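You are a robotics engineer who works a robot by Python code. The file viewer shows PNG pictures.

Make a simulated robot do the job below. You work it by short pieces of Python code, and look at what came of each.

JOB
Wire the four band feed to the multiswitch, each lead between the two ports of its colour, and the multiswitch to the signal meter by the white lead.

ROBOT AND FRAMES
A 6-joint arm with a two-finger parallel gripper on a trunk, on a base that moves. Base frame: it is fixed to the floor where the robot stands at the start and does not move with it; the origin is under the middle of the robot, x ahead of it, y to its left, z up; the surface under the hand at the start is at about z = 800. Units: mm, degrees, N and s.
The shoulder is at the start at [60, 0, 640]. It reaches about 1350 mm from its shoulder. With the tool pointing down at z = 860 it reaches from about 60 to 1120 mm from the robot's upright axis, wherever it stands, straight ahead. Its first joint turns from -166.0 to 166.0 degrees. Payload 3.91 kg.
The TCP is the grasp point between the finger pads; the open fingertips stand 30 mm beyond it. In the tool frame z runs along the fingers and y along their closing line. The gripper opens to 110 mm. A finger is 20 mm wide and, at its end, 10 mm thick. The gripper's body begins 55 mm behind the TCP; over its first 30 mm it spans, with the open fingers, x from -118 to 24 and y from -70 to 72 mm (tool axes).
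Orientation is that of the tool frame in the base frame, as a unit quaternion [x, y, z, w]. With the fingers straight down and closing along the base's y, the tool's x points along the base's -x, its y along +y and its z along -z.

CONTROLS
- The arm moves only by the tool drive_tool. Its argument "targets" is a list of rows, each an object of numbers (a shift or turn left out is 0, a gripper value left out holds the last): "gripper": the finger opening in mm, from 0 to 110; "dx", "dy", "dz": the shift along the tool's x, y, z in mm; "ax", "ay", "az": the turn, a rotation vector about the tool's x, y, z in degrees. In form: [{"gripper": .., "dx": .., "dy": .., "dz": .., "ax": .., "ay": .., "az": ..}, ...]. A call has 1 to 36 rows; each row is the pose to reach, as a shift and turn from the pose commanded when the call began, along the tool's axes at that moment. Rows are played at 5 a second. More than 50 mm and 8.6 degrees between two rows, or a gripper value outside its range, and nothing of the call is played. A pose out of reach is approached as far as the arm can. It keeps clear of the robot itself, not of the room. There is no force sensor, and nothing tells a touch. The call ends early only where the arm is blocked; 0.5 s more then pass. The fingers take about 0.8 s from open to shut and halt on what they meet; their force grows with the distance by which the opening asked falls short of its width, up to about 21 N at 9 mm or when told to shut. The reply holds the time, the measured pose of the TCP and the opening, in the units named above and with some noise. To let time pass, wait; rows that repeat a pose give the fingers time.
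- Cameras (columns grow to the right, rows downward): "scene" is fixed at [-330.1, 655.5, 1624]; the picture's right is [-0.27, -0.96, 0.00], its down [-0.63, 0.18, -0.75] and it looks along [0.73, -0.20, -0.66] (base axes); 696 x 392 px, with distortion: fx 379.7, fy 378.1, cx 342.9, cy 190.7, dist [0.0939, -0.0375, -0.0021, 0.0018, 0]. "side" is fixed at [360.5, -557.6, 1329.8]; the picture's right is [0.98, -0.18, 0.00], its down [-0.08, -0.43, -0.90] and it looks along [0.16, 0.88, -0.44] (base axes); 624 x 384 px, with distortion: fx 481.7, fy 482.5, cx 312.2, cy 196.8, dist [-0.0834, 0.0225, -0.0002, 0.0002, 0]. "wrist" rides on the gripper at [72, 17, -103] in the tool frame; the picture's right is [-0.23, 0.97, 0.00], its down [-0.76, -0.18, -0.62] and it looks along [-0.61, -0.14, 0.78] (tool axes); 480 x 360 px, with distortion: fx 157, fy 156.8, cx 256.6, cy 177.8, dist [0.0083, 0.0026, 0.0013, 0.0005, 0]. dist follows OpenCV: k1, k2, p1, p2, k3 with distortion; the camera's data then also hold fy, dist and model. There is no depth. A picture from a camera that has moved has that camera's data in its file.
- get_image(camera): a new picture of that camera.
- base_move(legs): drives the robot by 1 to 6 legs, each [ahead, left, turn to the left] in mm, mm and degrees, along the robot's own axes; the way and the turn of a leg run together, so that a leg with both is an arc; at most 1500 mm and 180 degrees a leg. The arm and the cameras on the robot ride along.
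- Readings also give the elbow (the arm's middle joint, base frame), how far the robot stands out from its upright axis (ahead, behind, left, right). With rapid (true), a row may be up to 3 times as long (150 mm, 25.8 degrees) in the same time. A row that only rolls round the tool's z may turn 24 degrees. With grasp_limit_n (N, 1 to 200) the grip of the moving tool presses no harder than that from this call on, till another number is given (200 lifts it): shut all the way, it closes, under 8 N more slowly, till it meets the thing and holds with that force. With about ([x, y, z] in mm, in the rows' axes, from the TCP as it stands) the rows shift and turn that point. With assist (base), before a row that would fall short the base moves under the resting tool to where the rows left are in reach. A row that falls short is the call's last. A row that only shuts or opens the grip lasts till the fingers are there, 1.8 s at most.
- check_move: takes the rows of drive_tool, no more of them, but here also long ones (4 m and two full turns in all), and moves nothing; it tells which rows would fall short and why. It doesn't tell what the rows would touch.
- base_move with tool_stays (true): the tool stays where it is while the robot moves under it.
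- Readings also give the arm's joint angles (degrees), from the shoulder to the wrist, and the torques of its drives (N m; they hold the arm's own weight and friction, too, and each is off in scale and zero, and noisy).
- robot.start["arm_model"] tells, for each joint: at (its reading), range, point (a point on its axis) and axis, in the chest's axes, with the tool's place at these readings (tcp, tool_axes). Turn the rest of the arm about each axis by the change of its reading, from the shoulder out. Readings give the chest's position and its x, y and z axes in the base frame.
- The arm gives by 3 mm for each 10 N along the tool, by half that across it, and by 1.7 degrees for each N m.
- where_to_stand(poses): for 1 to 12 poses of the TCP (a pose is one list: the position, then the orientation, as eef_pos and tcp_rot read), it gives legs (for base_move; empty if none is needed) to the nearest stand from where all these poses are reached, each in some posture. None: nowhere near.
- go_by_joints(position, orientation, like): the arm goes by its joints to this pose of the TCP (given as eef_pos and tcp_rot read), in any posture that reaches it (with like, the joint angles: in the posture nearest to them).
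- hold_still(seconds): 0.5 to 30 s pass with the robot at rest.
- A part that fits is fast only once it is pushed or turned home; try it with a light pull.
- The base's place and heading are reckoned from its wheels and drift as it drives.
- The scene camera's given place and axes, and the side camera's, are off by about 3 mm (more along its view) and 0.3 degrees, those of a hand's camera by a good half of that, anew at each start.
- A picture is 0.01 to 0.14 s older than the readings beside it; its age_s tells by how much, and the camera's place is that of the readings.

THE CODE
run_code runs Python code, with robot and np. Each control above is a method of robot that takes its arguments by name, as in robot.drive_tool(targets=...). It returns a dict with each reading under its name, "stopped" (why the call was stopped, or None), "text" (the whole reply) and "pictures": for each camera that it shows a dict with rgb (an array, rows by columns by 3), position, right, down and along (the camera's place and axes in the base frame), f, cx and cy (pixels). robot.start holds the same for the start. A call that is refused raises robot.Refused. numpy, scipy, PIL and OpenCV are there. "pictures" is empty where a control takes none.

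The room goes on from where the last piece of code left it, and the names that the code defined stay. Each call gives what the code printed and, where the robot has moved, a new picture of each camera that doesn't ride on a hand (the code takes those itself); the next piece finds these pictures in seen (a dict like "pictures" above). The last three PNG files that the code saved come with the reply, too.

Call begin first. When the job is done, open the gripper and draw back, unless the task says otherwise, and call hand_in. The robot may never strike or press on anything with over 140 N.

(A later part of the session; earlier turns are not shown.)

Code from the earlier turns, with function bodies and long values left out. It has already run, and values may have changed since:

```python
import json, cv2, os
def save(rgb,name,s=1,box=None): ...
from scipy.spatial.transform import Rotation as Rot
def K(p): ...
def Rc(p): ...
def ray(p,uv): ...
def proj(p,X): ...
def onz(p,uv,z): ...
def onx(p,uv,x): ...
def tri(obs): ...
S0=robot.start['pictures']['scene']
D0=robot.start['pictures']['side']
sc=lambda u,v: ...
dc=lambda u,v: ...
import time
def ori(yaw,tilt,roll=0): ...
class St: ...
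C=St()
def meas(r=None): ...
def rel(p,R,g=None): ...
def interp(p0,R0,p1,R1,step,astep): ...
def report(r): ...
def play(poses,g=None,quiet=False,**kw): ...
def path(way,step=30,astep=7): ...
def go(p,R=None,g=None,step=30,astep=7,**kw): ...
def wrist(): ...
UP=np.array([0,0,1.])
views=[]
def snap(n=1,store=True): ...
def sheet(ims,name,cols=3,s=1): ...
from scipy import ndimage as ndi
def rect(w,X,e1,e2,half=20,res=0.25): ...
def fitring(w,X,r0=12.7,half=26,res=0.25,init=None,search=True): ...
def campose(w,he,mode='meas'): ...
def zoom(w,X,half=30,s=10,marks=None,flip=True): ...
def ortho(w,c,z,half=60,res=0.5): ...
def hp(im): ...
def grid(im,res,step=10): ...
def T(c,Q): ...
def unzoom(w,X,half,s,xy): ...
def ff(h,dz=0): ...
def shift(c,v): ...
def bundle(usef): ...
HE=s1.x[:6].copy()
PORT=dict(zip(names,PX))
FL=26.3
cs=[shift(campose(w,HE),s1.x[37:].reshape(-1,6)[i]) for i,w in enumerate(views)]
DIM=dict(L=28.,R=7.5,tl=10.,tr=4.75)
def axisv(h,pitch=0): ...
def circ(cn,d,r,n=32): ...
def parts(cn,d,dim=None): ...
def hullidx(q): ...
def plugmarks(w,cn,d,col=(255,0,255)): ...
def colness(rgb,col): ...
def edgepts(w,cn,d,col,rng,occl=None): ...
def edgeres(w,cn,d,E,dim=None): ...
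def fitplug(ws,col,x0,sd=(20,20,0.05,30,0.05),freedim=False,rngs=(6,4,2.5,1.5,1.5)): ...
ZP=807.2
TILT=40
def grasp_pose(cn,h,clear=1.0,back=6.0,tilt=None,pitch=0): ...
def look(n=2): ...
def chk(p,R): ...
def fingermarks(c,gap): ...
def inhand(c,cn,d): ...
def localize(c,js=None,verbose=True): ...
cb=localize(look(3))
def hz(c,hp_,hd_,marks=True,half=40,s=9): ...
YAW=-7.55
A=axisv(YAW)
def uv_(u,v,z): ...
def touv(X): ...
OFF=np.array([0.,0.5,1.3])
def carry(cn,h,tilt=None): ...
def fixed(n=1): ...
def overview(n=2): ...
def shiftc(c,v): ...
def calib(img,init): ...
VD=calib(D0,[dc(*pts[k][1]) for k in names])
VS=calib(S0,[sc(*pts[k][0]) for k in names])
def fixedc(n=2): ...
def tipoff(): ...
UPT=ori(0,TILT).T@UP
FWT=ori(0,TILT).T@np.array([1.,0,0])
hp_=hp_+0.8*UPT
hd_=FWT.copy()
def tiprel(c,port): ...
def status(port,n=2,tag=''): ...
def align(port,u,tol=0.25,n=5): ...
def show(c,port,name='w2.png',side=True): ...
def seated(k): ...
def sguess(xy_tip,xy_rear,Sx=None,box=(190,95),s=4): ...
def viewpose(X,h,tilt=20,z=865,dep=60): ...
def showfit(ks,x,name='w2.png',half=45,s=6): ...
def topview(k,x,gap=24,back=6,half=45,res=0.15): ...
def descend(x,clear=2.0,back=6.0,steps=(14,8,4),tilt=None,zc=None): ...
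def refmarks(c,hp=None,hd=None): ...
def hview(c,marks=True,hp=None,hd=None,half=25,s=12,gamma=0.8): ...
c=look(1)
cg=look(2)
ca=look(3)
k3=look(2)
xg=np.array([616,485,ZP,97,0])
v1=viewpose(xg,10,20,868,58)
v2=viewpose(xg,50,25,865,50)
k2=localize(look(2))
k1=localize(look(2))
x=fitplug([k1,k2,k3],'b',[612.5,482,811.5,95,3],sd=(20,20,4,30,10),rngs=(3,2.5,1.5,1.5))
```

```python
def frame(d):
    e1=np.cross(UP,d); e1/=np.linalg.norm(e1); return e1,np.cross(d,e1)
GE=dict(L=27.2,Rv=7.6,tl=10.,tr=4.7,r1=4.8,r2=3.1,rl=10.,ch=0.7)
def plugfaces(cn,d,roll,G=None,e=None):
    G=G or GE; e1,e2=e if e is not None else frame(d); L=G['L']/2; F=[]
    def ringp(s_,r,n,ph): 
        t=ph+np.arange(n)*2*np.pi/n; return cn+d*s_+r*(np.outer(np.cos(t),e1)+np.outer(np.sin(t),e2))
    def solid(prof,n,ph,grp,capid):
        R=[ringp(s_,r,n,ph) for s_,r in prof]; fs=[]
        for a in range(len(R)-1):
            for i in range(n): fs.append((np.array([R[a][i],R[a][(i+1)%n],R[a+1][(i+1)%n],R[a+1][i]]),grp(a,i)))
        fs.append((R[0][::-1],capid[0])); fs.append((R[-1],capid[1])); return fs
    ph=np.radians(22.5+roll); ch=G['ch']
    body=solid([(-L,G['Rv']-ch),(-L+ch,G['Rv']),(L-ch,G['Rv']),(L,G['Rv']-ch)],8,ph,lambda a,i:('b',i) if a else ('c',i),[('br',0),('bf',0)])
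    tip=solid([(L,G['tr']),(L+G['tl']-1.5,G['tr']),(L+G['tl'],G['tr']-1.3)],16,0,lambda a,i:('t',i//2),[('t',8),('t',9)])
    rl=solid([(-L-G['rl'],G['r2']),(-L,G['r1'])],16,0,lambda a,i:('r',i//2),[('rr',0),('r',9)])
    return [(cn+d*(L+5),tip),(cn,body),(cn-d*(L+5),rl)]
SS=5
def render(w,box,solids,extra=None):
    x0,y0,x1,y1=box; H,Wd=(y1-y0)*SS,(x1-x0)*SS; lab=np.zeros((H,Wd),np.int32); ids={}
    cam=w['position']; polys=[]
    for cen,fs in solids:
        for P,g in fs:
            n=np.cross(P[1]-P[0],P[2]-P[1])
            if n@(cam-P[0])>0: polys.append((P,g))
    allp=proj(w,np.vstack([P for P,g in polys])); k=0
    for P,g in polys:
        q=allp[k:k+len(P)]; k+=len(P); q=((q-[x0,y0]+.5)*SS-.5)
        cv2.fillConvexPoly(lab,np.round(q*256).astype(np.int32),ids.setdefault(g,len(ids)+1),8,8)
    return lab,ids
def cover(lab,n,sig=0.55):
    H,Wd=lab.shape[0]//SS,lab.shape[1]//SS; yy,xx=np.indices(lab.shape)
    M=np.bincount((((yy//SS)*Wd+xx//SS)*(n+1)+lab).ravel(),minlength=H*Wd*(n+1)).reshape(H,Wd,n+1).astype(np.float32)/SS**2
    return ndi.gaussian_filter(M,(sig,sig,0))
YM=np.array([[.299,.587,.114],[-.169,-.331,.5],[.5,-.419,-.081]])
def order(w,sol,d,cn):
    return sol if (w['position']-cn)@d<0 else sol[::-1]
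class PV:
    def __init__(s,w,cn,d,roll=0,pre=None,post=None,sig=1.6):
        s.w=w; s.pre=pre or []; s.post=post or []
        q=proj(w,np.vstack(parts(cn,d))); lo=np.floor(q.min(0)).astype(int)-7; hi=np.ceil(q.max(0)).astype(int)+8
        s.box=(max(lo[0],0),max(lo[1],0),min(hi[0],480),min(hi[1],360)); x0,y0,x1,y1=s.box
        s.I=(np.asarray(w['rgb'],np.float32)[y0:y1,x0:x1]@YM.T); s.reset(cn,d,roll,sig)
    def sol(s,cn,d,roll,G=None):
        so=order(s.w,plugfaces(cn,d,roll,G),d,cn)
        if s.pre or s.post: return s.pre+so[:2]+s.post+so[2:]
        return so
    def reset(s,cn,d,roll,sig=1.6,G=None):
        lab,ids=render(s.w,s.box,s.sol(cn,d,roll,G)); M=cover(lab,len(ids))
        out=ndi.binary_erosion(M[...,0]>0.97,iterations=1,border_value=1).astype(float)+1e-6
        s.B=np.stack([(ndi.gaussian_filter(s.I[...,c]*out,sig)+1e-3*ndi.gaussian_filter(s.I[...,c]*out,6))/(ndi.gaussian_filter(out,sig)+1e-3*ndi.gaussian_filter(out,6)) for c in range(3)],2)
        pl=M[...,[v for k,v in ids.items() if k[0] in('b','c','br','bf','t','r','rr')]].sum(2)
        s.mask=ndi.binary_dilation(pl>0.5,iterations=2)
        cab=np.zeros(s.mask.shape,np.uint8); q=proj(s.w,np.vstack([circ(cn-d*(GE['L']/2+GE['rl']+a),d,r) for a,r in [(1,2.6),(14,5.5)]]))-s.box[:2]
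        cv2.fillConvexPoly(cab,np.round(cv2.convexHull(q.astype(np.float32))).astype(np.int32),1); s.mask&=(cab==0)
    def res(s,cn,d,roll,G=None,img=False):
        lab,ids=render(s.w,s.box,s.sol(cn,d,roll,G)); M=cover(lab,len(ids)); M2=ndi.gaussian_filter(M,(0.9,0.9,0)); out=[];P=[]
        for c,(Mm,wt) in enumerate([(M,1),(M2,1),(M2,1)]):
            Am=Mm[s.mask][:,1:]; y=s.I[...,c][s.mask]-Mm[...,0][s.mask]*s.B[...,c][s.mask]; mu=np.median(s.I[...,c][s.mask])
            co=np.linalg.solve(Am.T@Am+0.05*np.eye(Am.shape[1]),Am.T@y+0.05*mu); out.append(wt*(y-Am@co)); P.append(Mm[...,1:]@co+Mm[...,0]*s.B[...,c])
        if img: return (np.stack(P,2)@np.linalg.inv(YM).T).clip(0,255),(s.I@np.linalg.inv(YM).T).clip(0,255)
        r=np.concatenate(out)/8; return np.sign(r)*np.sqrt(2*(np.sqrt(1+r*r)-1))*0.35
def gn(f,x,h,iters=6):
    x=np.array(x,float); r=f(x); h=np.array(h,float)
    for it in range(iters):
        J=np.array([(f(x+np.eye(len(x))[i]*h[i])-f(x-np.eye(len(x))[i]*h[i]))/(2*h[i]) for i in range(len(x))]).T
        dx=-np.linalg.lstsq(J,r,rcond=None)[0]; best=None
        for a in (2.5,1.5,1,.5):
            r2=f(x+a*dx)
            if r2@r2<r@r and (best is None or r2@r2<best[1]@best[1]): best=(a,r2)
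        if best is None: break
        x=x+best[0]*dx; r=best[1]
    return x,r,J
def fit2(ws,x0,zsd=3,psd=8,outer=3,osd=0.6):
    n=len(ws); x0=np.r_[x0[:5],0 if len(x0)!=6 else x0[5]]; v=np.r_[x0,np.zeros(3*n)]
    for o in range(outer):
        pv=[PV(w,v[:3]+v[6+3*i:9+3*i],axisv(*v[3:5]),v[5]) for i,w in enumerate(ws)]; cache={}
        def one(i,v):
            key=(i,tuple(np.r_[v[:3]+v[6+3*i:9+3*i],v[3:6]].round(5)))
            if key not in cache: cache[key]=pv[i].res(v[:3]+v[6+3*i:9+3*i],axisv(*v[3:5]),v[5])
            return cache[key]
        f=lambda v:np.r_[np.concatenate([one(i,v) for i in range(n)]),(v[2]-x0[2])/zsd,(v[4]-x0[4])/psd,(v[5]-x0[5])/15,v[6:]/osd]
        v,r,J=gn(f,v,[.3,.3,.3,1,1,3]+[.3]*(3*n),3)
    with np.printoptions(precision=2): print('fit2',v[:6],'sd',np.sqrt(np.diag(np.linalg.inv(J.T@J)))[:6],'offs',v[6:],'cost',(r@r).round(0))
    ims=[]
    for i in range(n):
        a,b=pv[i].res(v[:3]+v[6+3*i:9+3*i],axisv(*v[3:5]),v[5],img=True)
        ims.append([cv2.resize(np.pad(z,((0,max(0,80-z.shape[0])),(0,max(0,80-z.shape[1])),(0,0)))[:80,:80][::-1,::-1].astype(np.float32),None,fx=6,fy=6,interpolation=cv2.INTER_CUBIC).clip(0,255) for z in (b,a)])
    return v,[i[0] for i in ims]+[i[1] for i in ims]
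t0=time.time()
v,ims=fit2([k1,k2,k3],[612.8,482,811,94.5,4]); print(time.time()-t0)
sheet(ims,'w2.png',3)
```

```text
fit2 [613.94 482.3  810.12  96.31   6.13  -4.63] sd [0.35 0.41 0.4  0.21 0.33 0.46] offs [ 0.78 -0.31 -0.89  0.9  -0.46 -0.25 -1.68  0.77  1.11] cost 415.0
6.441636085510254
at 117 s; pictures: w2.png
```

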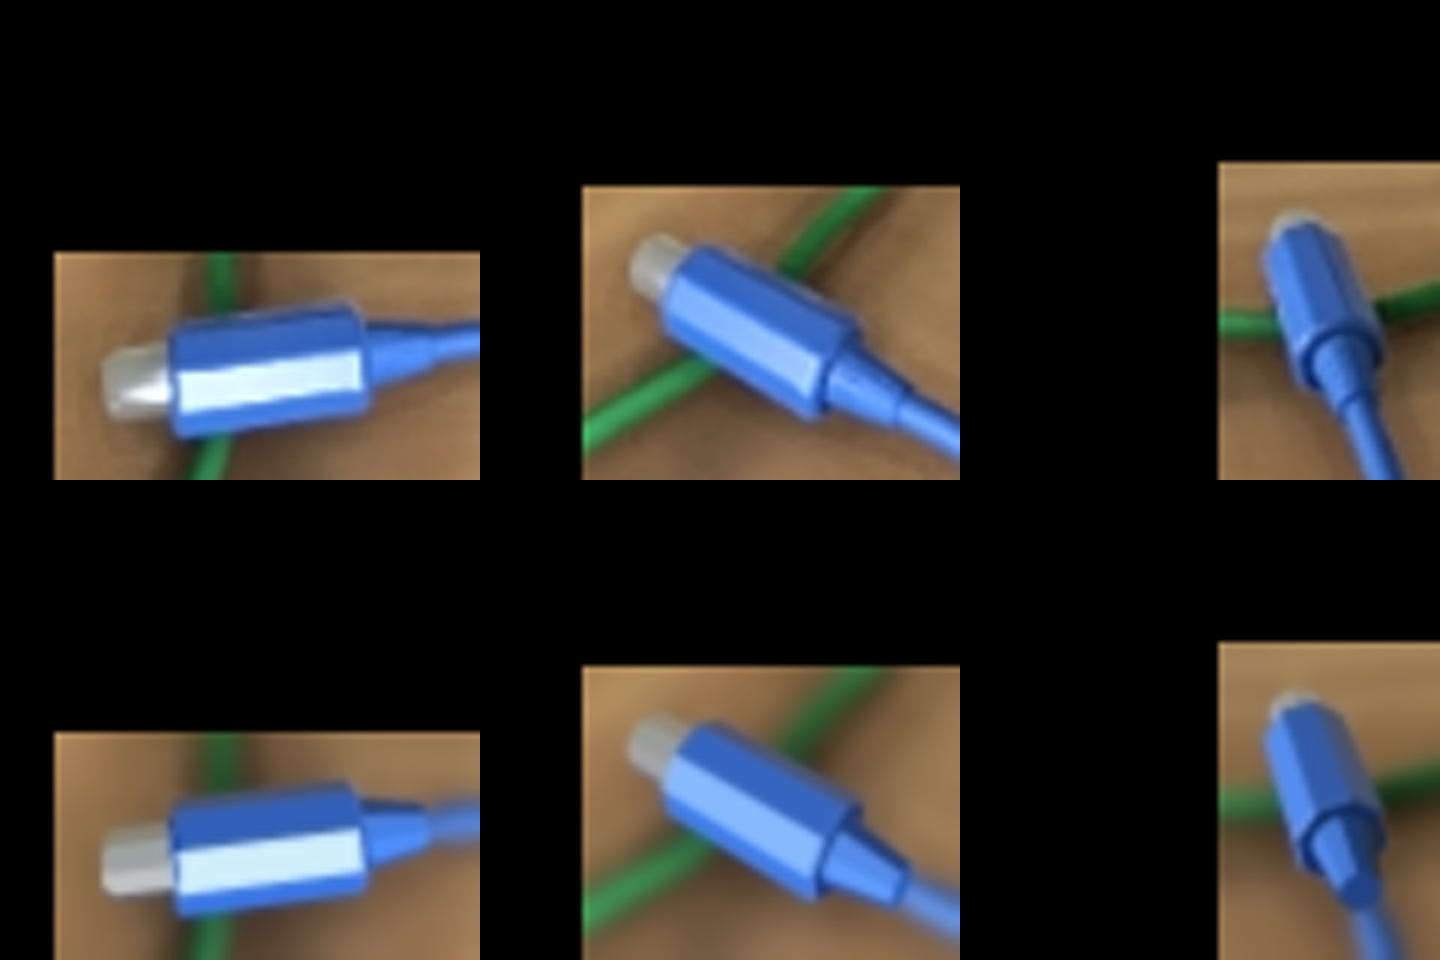

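```python
vq=v.copy(); KQ=[k1,k2,k3]
ws=[cs[9],cs[10],cs[6]]
v0,ims=fit2(ws,[607.1,343,807.1,-100.7,0],osd=0.4)
keys=['L','Rv','tl','tr','r1','ch']
items=[(w,v0,i) for i,w in enumerate(ws)]+[(w,vq,i) for i,w in enumerate(KQ)]
pv=[PV(w,u[:3]+u[6+3*i:9+3*i],axisv(*u[3:5]),u[5]) for w,u,i in items]
g,r,J=gn(lambda g:np.concatenate([p_.res(u[:3]+u[6+3*i:9+3*i],axisv(*u[3:5]),u[5],dict(GE,**dict(zip(keys,g)))) for p_,(w,u,i) in zip(pv,items)]),[GE[k] for k in keys],[.3,.15,.3,.15,.15,.15])
print(dict(zip(keys,g.round(2)))); GE.update(zip(keys,g))
def boxfaces(c,lo,hi,tag):
    V=np.array([[a,b,e] for a in (lo[0],hi[0]) for b in (lo[1],hi[1]) for e in (lo[2],hi[2])],float); Wd=T(c,V); cen=Wd.mean(0); fs=[]
    for n_,ix in enumerate([(0,1,3,2),(4,5,7,6),(0,1,5,4),(2,3,7,6),(0,2,6,4),(1,3,7,5)]):
        P=Wd[list(ix)]
        if np.cross(P[1]-P[0],P[2]-P[1])@(P.mean(0)-cen)<0: P=P[::-1]
        fs.append((P,(tag,n_)))
    return (cen,fs)
class HV(PV):
    # in-hand view: left finger hides the part of the body that lies behind its rear edge
    def __init__(s,c,cn,d,roll,gap):
        s.gap=gap; s.fl=boxfaces(c,(-10,gap/2,-20),(10,gap/2+9.5,FL),'L'); s.fr=boxfaces(c,(-10,-gap/2-9.5,-20),(10,-gap/2,FL),'R'); PV.__init__(s,c,cn,d,roll)
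    def sol(s,cn,d,roll,G=None):
        tip,body,rl=plugfaces(cn,d,roll,G)
        rear=(body[0],[f for f in body[1] if f[1][0] in ('c','br')])
        return [s.fr,tip,body,s.fl,rear,rl]
def fithand(c,ax0,h0=0,pit0=0,gap=None,axsd=0.7,ysd=0.5,yawsd=1.5,outer=3):
    # parameters: forward, left, up of the body centre from the finger corner (nominal tilt), yaw, pitch, roll
    gap=gap or c['gap']; cor=np.array([10,0,FL])
    def pose(v):
        hp=cor+FWT*v[0]+np.array([0,v[1],0])+UPT*v[2]; dl=axisv(v[3],v[4]); hd=FWT*dl[0]+np.array([0,dl[1],0])+UPT*dl[2]; return hp,hd
    v0=np.array([ax0,0,h0,0,pit0,0.]); v=v0.copy()
    for o in range(outer):
        hp,hd=pose(v); pv=HV(c,T(c,hp)[0],c['Rt']@hd,v[5],gap)
        def f(v):
            hp,hd=pose(v); return np.r_[pv.res(T(c,hp)[0],c['Rt']@hd,v[5]),(v-v0)/[axsd,ysd,5,yawsd,8,8]]
        v,r,J=gn(f,v,[.5,.2,.2,1,1,3],3)
    hp,hd=pose(v); a,b=pv.res(T(c,hp)[0],c['Rt']@hd,v[5],img=True)
    with np.printoptions(precision=2): print('hand fwd,left,up,yaw,pitch,roll',v,'sd',np.sqrt(np.diag(np.linalg.inv(J.T@J))),'tip up',(v[2]+tipoff()*np.sin(np.radians(v[4]))).round(2),'cost',(r@r).round(0))
    ims=[cv2.resize(np.pad(z,((0,max(0,44-z.shape[0])),(0,max(0,44-z.shape[1])),(0,0)))[:44,:44][::-1,::-1].astype(np.float32),None,fx=9,fy=9,interpolation=cv2.INTER_CUBIC).clip(0,255) for z in (b,a)]
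    return hp,hd,v,[255*(i/255)**0.8 for i in ims]
o1=fithand(cb,7,5,axsd=.1); o2=fithand(cg,6,5,axsd=.1); o3=fithand(views[[i for i,w in enumerate(views) if abs(w['gap']-12.9)<.15][2]] and campose(views[[i for i,w in enumerate(views) if abs(w['gap']-12.9)<.15][2]],HE),7,5,axsd=.1)
sheet([o[3][0] for o in (o1,o2,o3)]+[o[3][1] for o in (o1,o2,o3)],'w2.png',3)
```

```text
fit2 [ 607.96  342.8   805.91 -100.47   -1.52    2.43] sd [0.24 0.25 0.3  0.16 0.31 0.33] offs [-0.28  0.28  0.03  0.55 -0.26 -0.44 -0.27 -0.02  0.39] cost 1050.0
{'L': np.float64(28.39), 'Rv': np.float64(7.36), 'tl': np.float64(9.05), 'tr': np.float64(3.88), 'r1': np.float64(4.66), 'ch': np.float64(1.25)}
hand fwd,left,up,yaw,pitch,roll [ 7.    0.01  4.77  0.57 -0.97  1.6 ] sd [0.1  0.14 0.14 0.63 0.59 1.97] tip up 4.37 cost 47.0
hand fwd,left,up,yaw,pitch,roll [ 6.   -0.36  5.    0.19 -3.3  -1.86] sd [0.1  0.18 0.16 0.72 0.62 2.33] tip up 3.63 cost 54.0
hand fwd,left,up,yaw,pitch,roll [ 7.   -0.27  5.38  0.72  3.34 -1.94] sd [0.1  0.27 0.45 0.96 1.61 2.68] tip up 6.77 cost 38.0
at 117 s; pictures: w2.png
```

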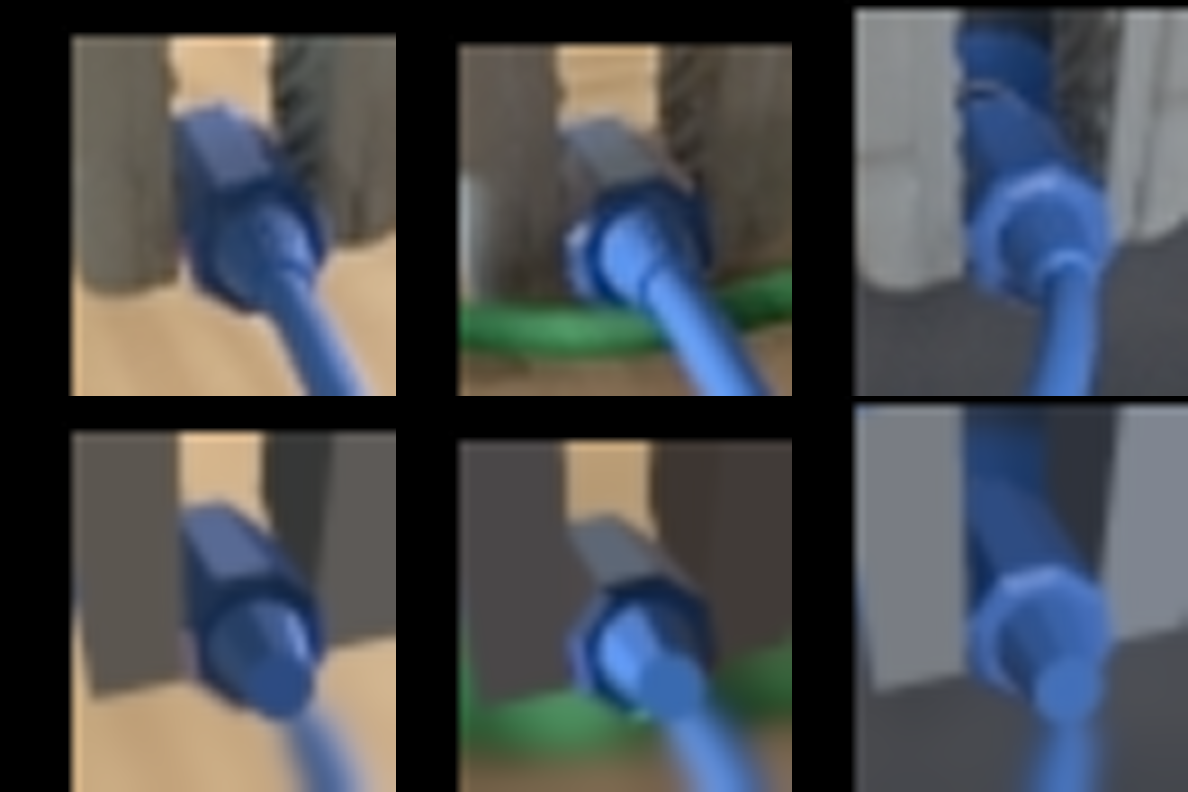

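```python
GE.update(L=28.2,tl=9.2,tr=4.4,ch=1.1); DIM.update(L=28.2,tl=9.2)
xq=[612.8,482.8,ZP,96.3,0]
gp,gR=grasp_pose(np.array(xq[:3]),xq[3],clear=3.4,back=6,tilt=43)
play(path([(gp+UP*45,gR),(gp+UP*25,gR)]),g=25)
c=descend(xq,clear=3.4,back=6,tilt=43)
o=fithand(c,6,7.5,3,axsd=1,ysd=2,yawsd=4)
sheet([hview(c,False,half=22,s=9)]+o[3],'w2.png',3)
```

```text
t 120.3 pos [614.  466.  858.6] err [-0.6 -0.3  3.9] rerr [ 0.1 -0.   0.2] gap 25.2 q [-30.    9.6   0.  107.3  50.   54.8 -93.5]  
14 cam [ 0.4 -0.5  2.9] tcp [0.9 1.3 2.1] tau [  2.7 -45.5 -11.1   0.1]
8 cam [ 1.3 -0.   1.1] tcp [ 1.2 -0.2  3.6] tau [  3.  -46.1 -11.3  -0. ]
4 cam [ 0.8 -1.2  1.5] tcp [ 0.1 -0.7  2.5] tau [  2.9 -46.  -11.2   0. ]
0 cam [-0.4  0.3  2.2] tcp [1.3 1.1 2.2] tau [  3.  -46.1 -11.   -0. ]
corner [613.6 477.  803.3] inhand [ 3.1  0.1 27.5]
hand fwd,left,up,yaw,pitch,roll [ 6.83 -1.03  7.44 -0.65  1.56 -4.1 ] sd [0.72 0.13 0.25 0.47 0.48 3.04] tip up 8.07 cost 54.0
at 125 s; pictures: scene, side, w2.png
```

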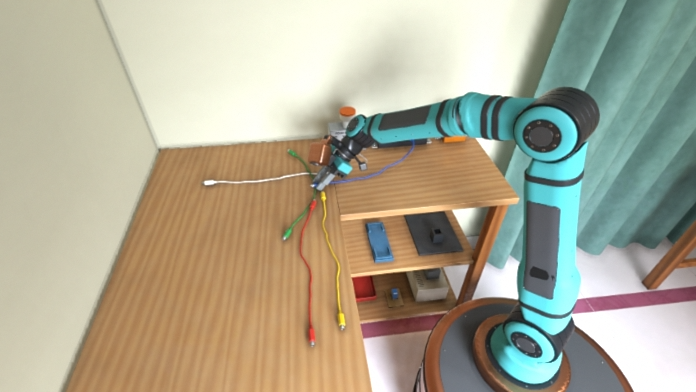

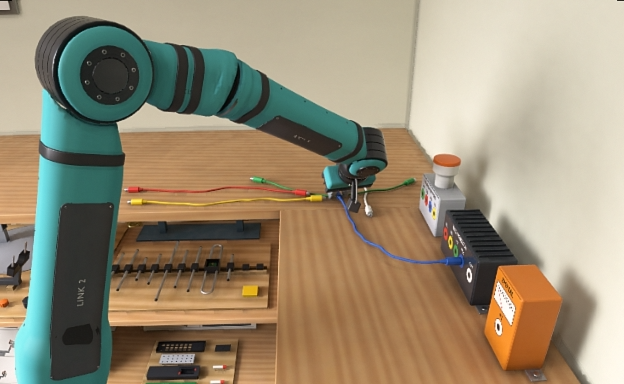

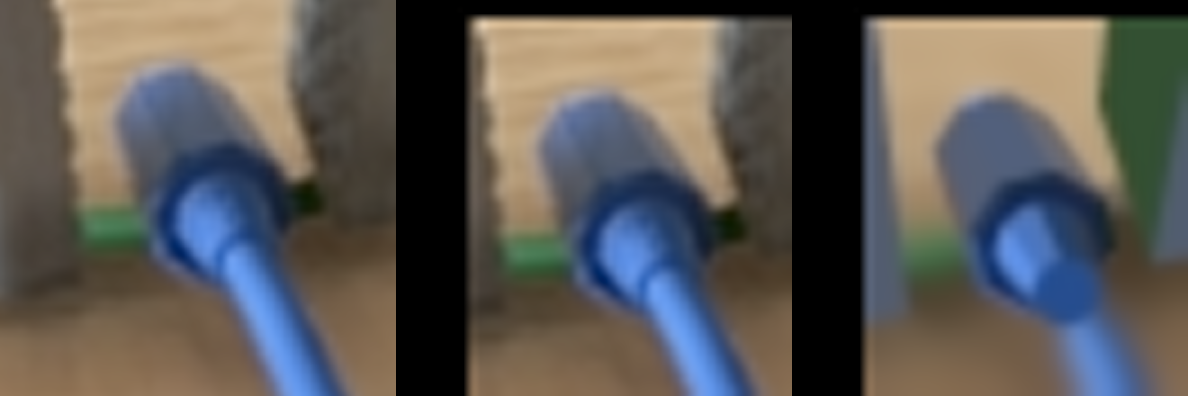

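```python
go(C.p-np.cross(UP,axisv(96.3))*0.7,None,quiet=True)
play([(C.p,C.R)],g=0); cg=look(2); o0=fithand(cg,6.5,7.4,1.5); L=[o0]
for dz in (4,10,20):
    go(C.p+UP*dz,None,step=4); ca=look(2)
    if ca['gap']<10: break
    L.append(fithand(ca,6.5,7.4,1.5))
sheet([o[3][0] for o in L]+[o[3][1] for o in L],'w2.png',len(L))
```

```text
t 126.2 pos [615.  467.6 829.4] err [0.3 1.  2.2] rerr [ 0.   0.  -0.2] gap 12.8 q [-30.   10.7   0.  109.   51.6  52.9 -96.2]  
hand fwd,left,up,yaw,pitch,roll [ 6.54 -0.3   8.36  1.24  1.23 -0.83] sd [0.61 0.19 0.23 0.76 0.69 2.84] tip up 8.87 cost 46.0
t 127.5 pos [613.6 467.  832.7] err [-1.1  0.4  1.5] rerr [ 0.   0.  -0.2] gap 12.8 q [-30.   10.6   0.  108.8  51.3  53.1 -95.8]  
hand fwd,left,up,yaw,pitch,roll [ 6.53 -0.29  8.14  1.02  1.39 -0.26] sd [0.63 0.18 0.27 0.66 0.66 2.7 ] tip up 8.71 cost 44.0
t 128.9 pos [614.  467.8 842.2] err [-0.7  1.2  1. ] rerr [ 0. -0. -0.] gap 12.8 q [-30.   10.2   0.  108.2  50.8  53.7 -94.9]  
hand fwd,left,up,yaw,pitch,roll [ 6.4  -0.36  8.19  0.88  1.05 -0.95] sd [0.55 0.18 0.22 0.66 0.58 2.5 ] tip up 8.62 cost 54.0
t 130.7 pos [614.2 467.5 862.6] err [-0.5  0.9  1.4] rerr [ 0.1  0.1 -0.1] gap 12.8 q [-29.9   9.4   0.  107.   49.7  55.1 -93. ]  
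hand fwd,left,up,yaw,pitch,roll [ 6.51 -0.13  8.14  1.27  1.65  1.59] sd [0.57 0.19 0.23 0.65 0.58 2.02] tip up 8.81 cost 64.0
at 131 s; pictures: scene, side, w2.png
```

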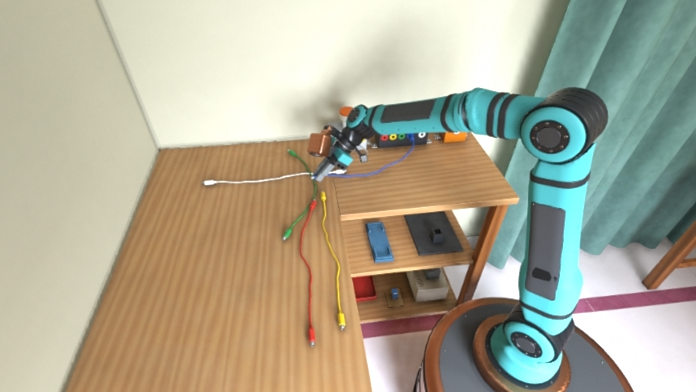

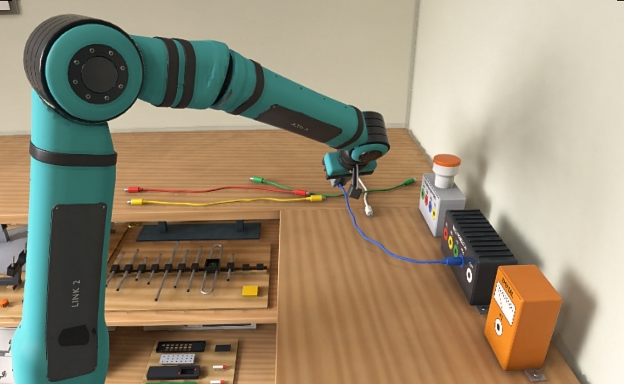

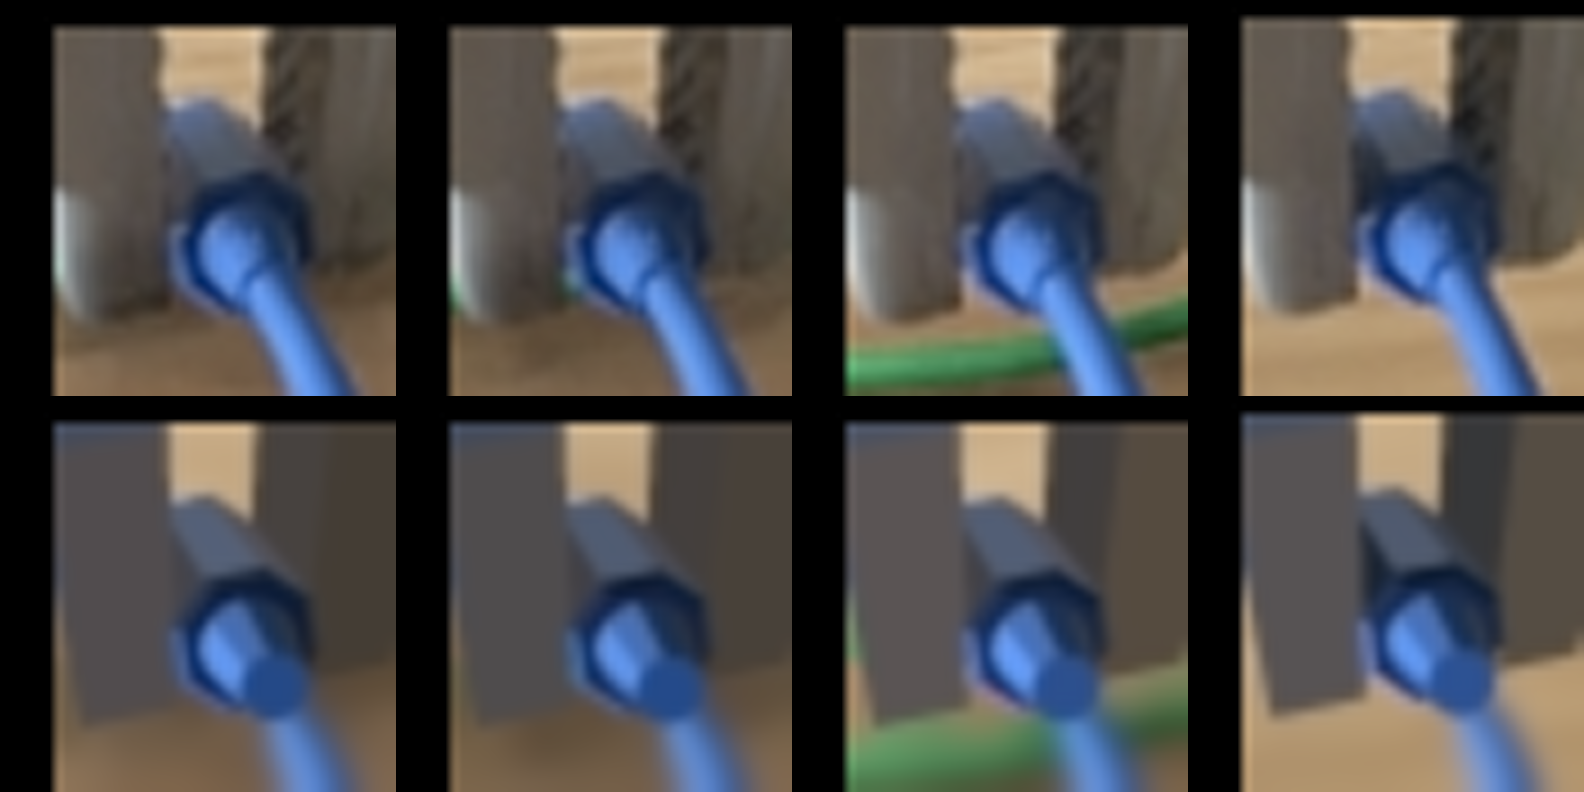

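```python
def sethand(fwd,up,pitch,left=-0.3,yaw=0.3):
    global hp_,hd_,HPIT,HYAW
    hp_=np.array([10,0,FL])+FWT*fwd+np.array([0,left,0])+UPT*up; dl=axisv(yaw,pitch); hd_=FWT*dl[0]+np.array([0,dl[1],0])+UPT*dl[2]; HPIT,HYAW=pitch,yaw
def carry(cn,h,tilt=None):
    R=ori(h-HYAW,tilt or (TILT-HPIT)); return np.array(cn)-R@hp_-OFF,R
sethand(6.5,8.15,1.3)
port='Fb'
print(touv(T(ca,hp_)[0]))
play(path([carry(uv_(560,540,885),YAW+90),carry(uv_(610,490,900),YAW+55),carry(uv_(655,435,895),YAW+15),carry(PORT[port]-A*(tipoff()+35)+UP*25,YAW)],step=12,astep=4))
c=look(2); o=fithand(c,6.5,8.15,1.3,gap=14)
save(c['rgb'][::-1,::-1],'w.png',2); sheet(o[3],'w2.png',2); F=overview()
```

```text
[545.9 558.2 844.1]
t 137.2 pos [706.1 320.3 894.3] err [-0.8 -1.1  3.1] rerr [ 0.1 -0.3  0.2] gap 13.1 q [-33.2   4.6   0.  108.4 -37.9  41.9  64.2]  
hand fwd,left,up,yaw,pitch,roll [ 6.01 -0.17  8.07  0.53  2.22 -0.21] sd [0.6  0.15 0.21 0.55 0.54 1.61] tip up 8.97 cost 77.0
at 138 s; pictures: scene, side, w.png, w2.png, s.png
```

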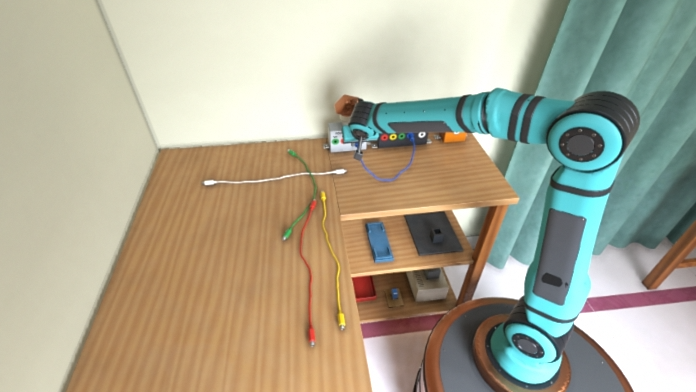

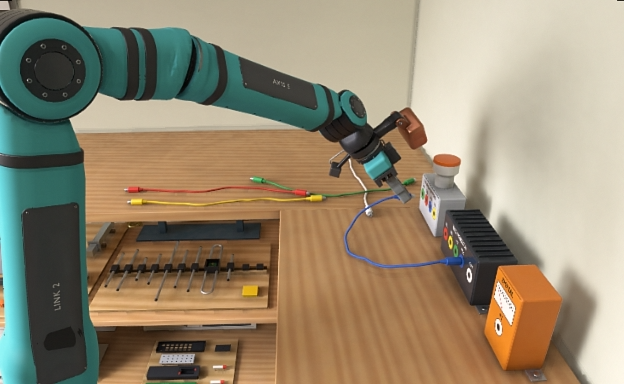

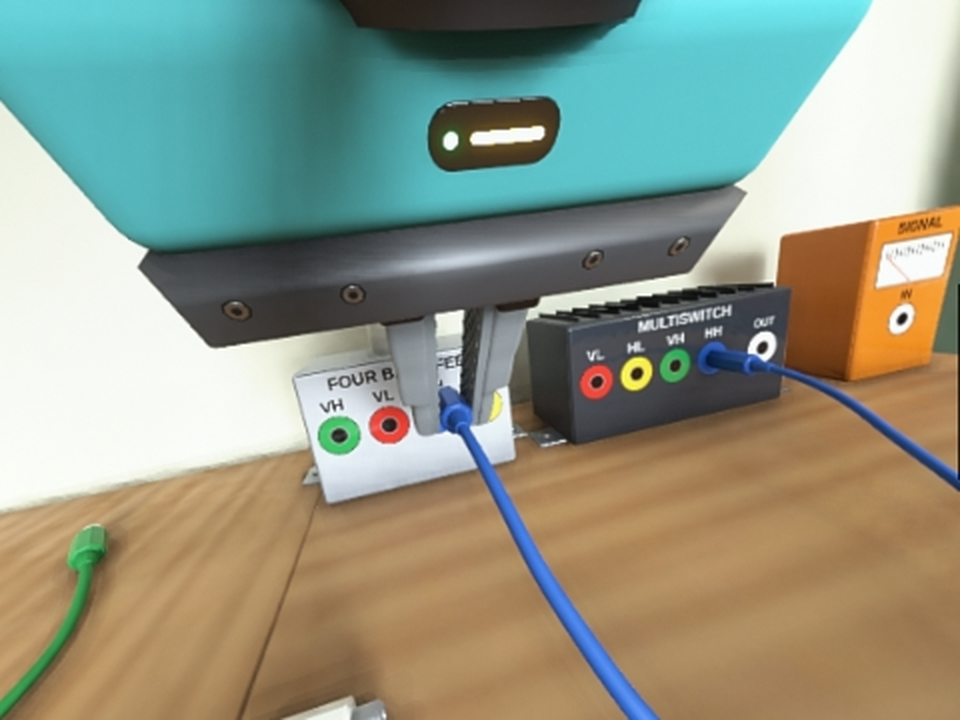

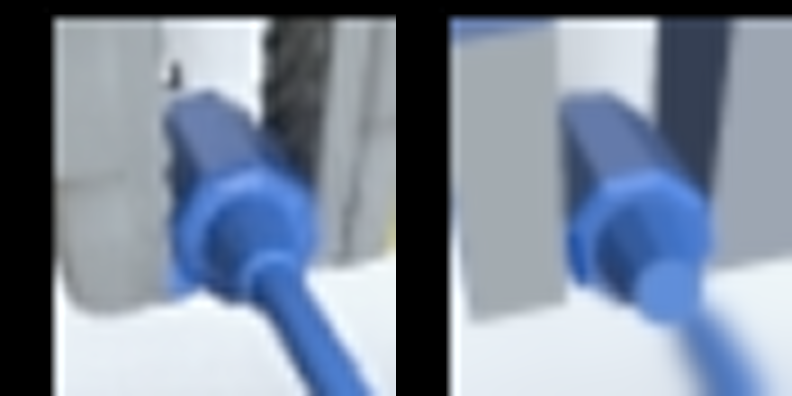

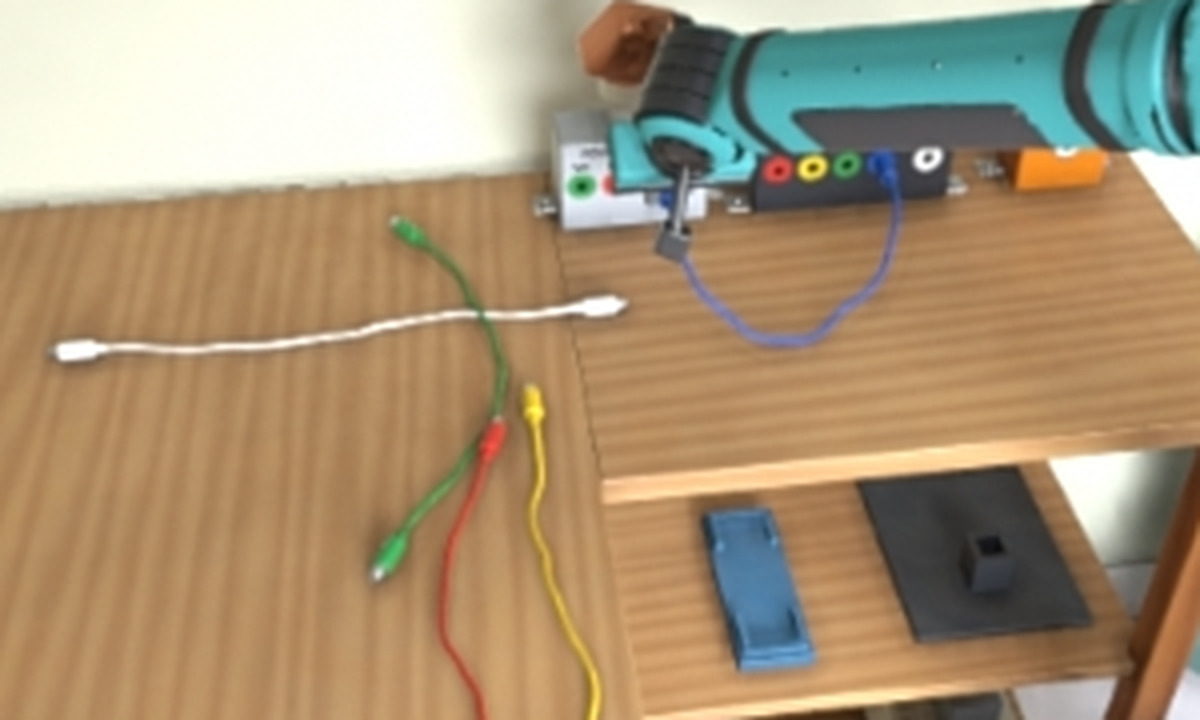

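```python
sethand(6.4,8.15,1.6,left=-0.25,yaw=0.5)
go(*carry(PORT[port]-A*(tipoff()+10),YAW),step=8)
c,e=status(port)
Sx,Dx=fixedc(3)
HORN=np.array([808.7+2,323.9,951.])
th=np.linspace(0,2*np.pi,30); hornc=HORN+23*np.c_[np.cos(th),np.sin(th),0*th]
save(zoom(Dx,[415,170],70,7,[(hornc,(0,255,255),1)],False),'w.png')
show(c,port,side=False)
```

```text
t 139.1 pos [731.2 318.7 869.4] err [-0.7  0.6  3.2] rerr [ 0.3 -0.   0.3] gap 13.1 q [-31.7   7.3   0.  107.8 -37.9  39.7  63.8]  
 tip [-10.56  -0.8    0.12] cmd [-9.93 -0.5  -1.3 ] yaw/pitch [ 0.14 -0.03] gap 13.1 tau [  2.97 -43.07 -12.11  -0.48]
at 140 s; pictures: scene, side, w.png, w2.png
```

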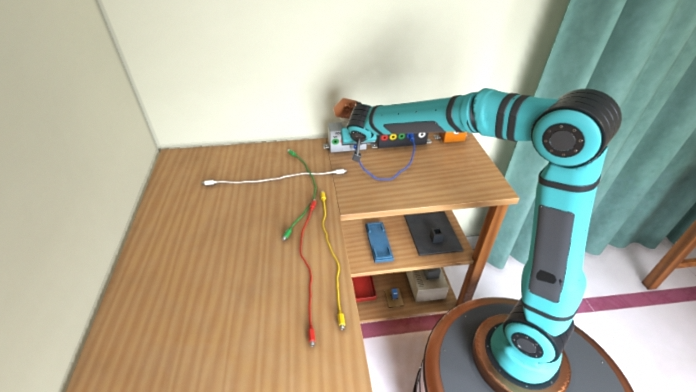

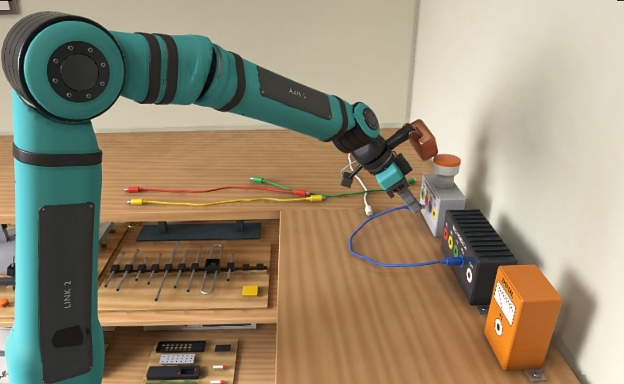

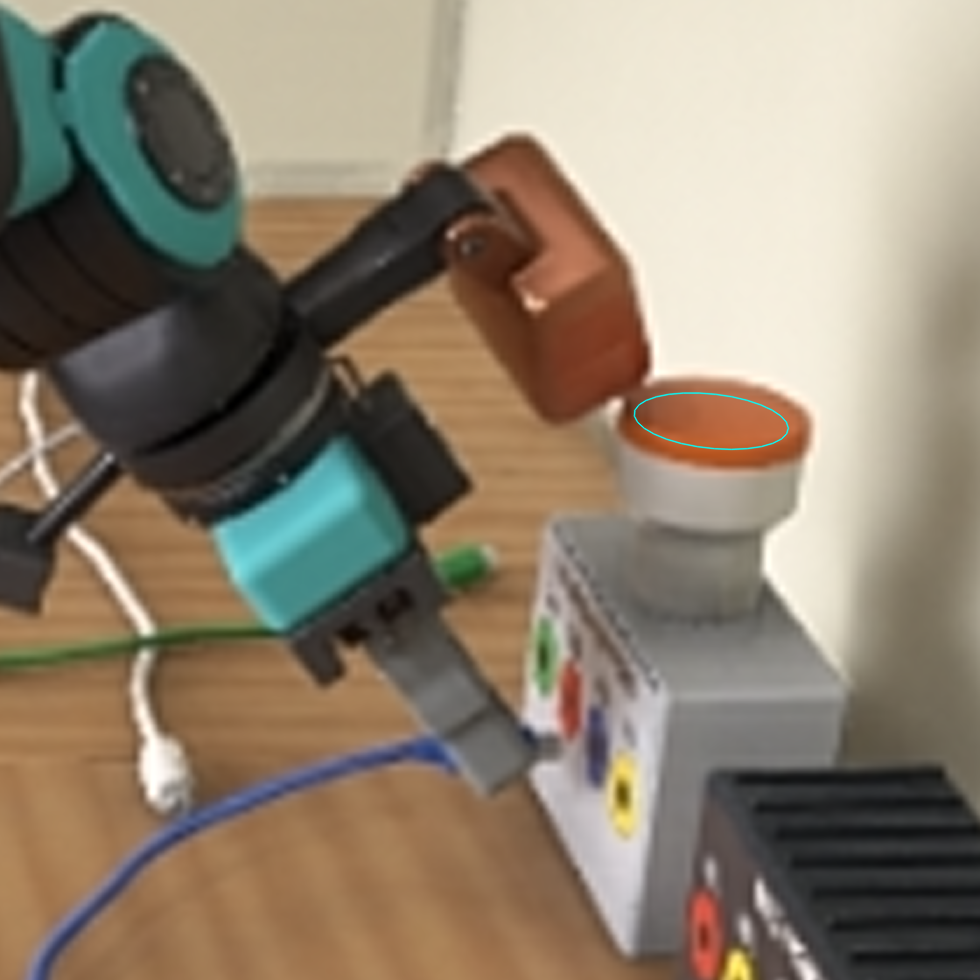

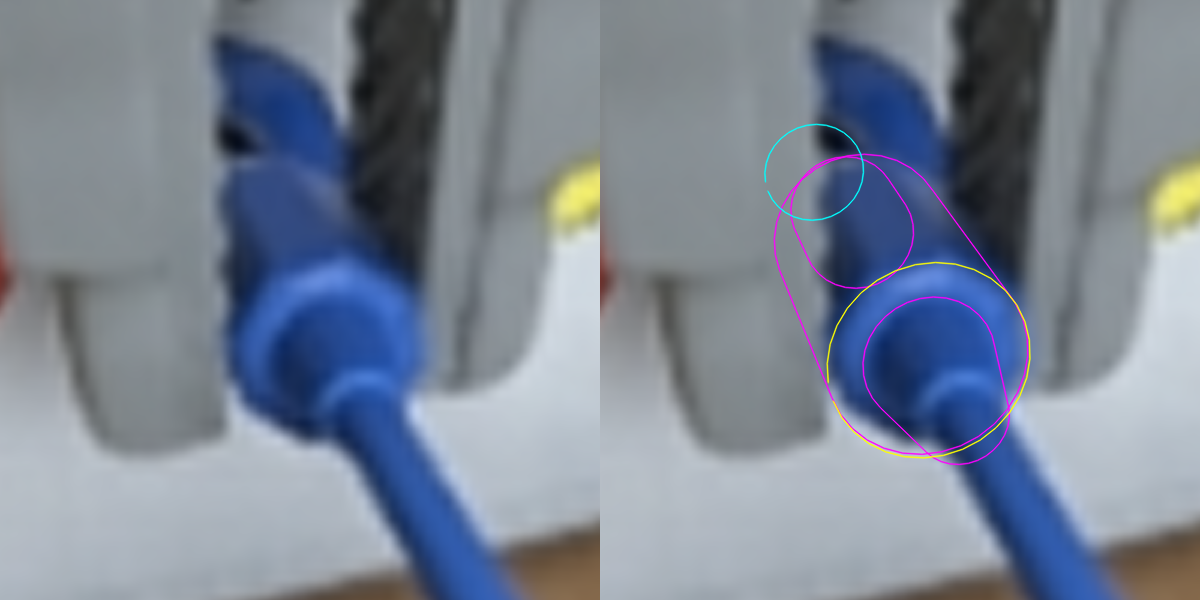

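```python
def intool(img,p,R):
    c_=dict(img); c_['position']=R.T@(img['position']-p); c_['right'],c_['down'],c_['along']=Rc(img)@R; return c_
Da=intool(shiftc(D0,VD),*meas(robot.start)); Db=intool(Dx,c['tcp'],c['Rt'])
fa=lambda q:((q[0]+.5)/4-.5+290,(q[1]+.5)/4-.5); fb=lambda q:((q[0]+.5)/7-.5+345,(q[1]+.5)/7-.5+100)
LUMP=[]
for a,b in [((562,378),(553,422)),((630,385),(652,372)),((713,268),(634,268)),((632,268),(537,305))]:
    X_,er=tri([(Da,fa(a)),(Db,fb(b))]); LUMP.append(X_); print(X_,er,'now',touv(T(c,X_)[0]))
Ds,Ss=shiftc(D0,VD),shiftc(S0,VS)
H_,er=tri([(Ss,sc(671,124)),(Ds,dc(588,159))]); print('horn',touv(H_),er)
Sa=shiftc(S0,VS)
m=[(np.array(LUMP),(0,255,0))]
sheet([zoom(intool(Sa,*meas(robot.start)),[0,0,-90.],50,7,m,False),zoom(intool(Sx,c['tcp'],c['Rt']),[-60,0,-90.],50,7,m,False)],'w.png',2)
```

```text
[-75.   13.9 -47.5] [1.4, 1.4] now [712.6 424.5 951.5]
[-106.7   20.9  -40.4] [0.4, 0.4] now [741.9 431.1 965.7]
[-118.6  -10.1  -88.2] [1.7, 1.7] now [ 721.4  400.1 1010.5]
[-91.4   0.3 -89.1] [0.9, 0.9] now [699.5 410.7 994.3]
horn [762.  426.8 951.9] [0.2, 0.2]
at 140 s; pictures: w.png
```

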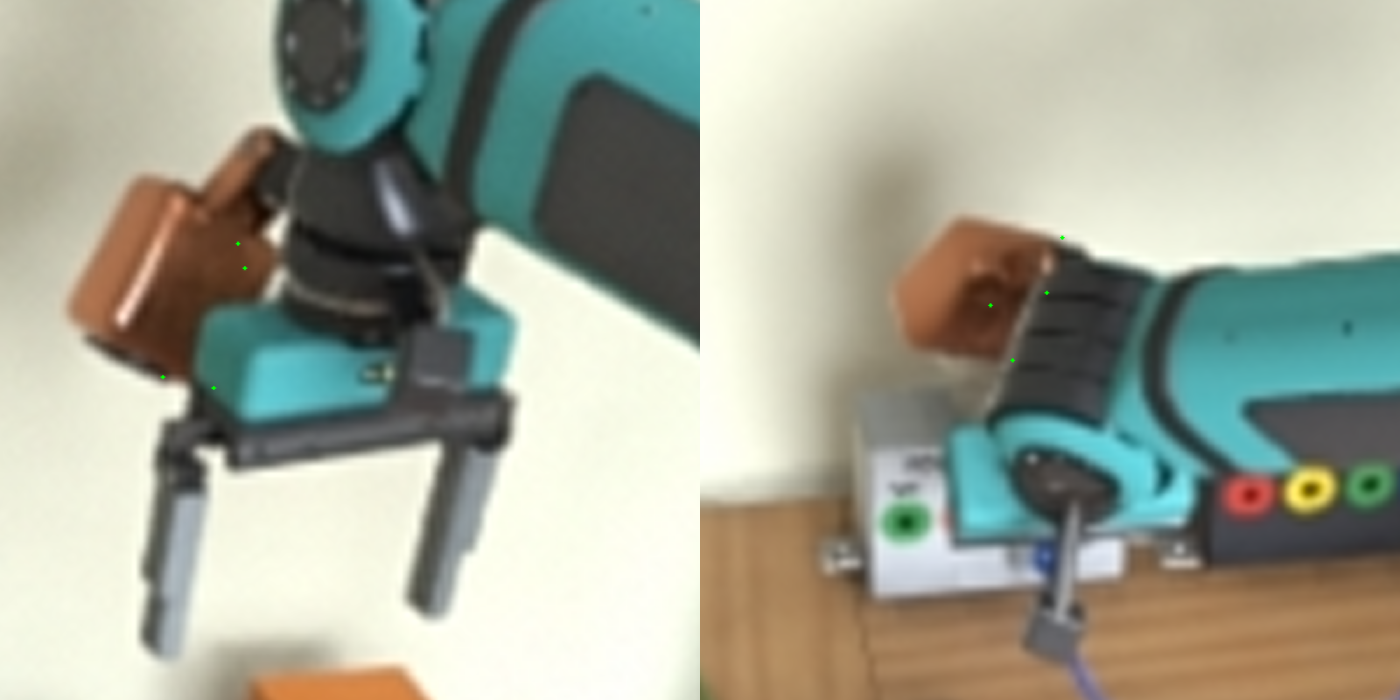

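```python
def carry(cn,h,tilt=None,roll=0):
    R=Rot.from_rotvec(axisv(h)*np.radians(roll)).as_matrix()@ori(h-HYAW,tilt or (TILT-HPIT)); return np.array(cn)-R@hp_-OFF,R
go(*carry(PORT[port]-A*(tipoff()+10),YAW,roll=14),step=8,astep=3)
c,e=status(port)
print([touv(T(c,X_)[0]+A*20) for X_ in LUMP])
Sx,Dx=fixedc(3)
sheet([zoom(Dx,[415,170],60,6,[(T(c,LUMP),(0,255,0))],False),zoom(Sx,[350,120],45,8,[(T(c,LUMP),(0,255,0))],False)],'w.png',2)
c,e=align(port,-3,tol=0.4)
show(c,port,side=False)
```

```text
t 141.0 pos [731.1 313.6 868.1] err [-0.2  0.   2.3] rerr [-0.3 -0.2 -0.2] gap 13.1 q [-28.7   5.2   0.  111.  -28.7  27.9  63. ]  
 tip [-10.83  -0.57   0.55] cmd [-9.93 -0.5  -1.3 ] yaw/pitch [-0.21  0.24] gap 13.1 tau [  2.76 -40.39 -11.85  -0.76]
[array([731.9, 400.1, 952.2]), array([761.1, 403.1, 967.7]), array([ 740.1,  362.5, 1003.8]), array([718.5, 376.7, 990.5])]
 tip [-10.84  -0.55   0.56] cmd [-9.93 -0.5  -1.3 ] yaw/pitch [-0.21  0.24] gap 13.1 tau [  3.03 -40.13 -11.73  -0.75]
 tip [-2.77  0.14 -0.12] cmd [-2.1   0.05 -1.86] yaw/pitch [-0.26  0.13] gap 12.7 tau [  2.69 -40.95 -11.81  -0.79]
at 144 s; pictures: scene, side, w.png, w2.png
```

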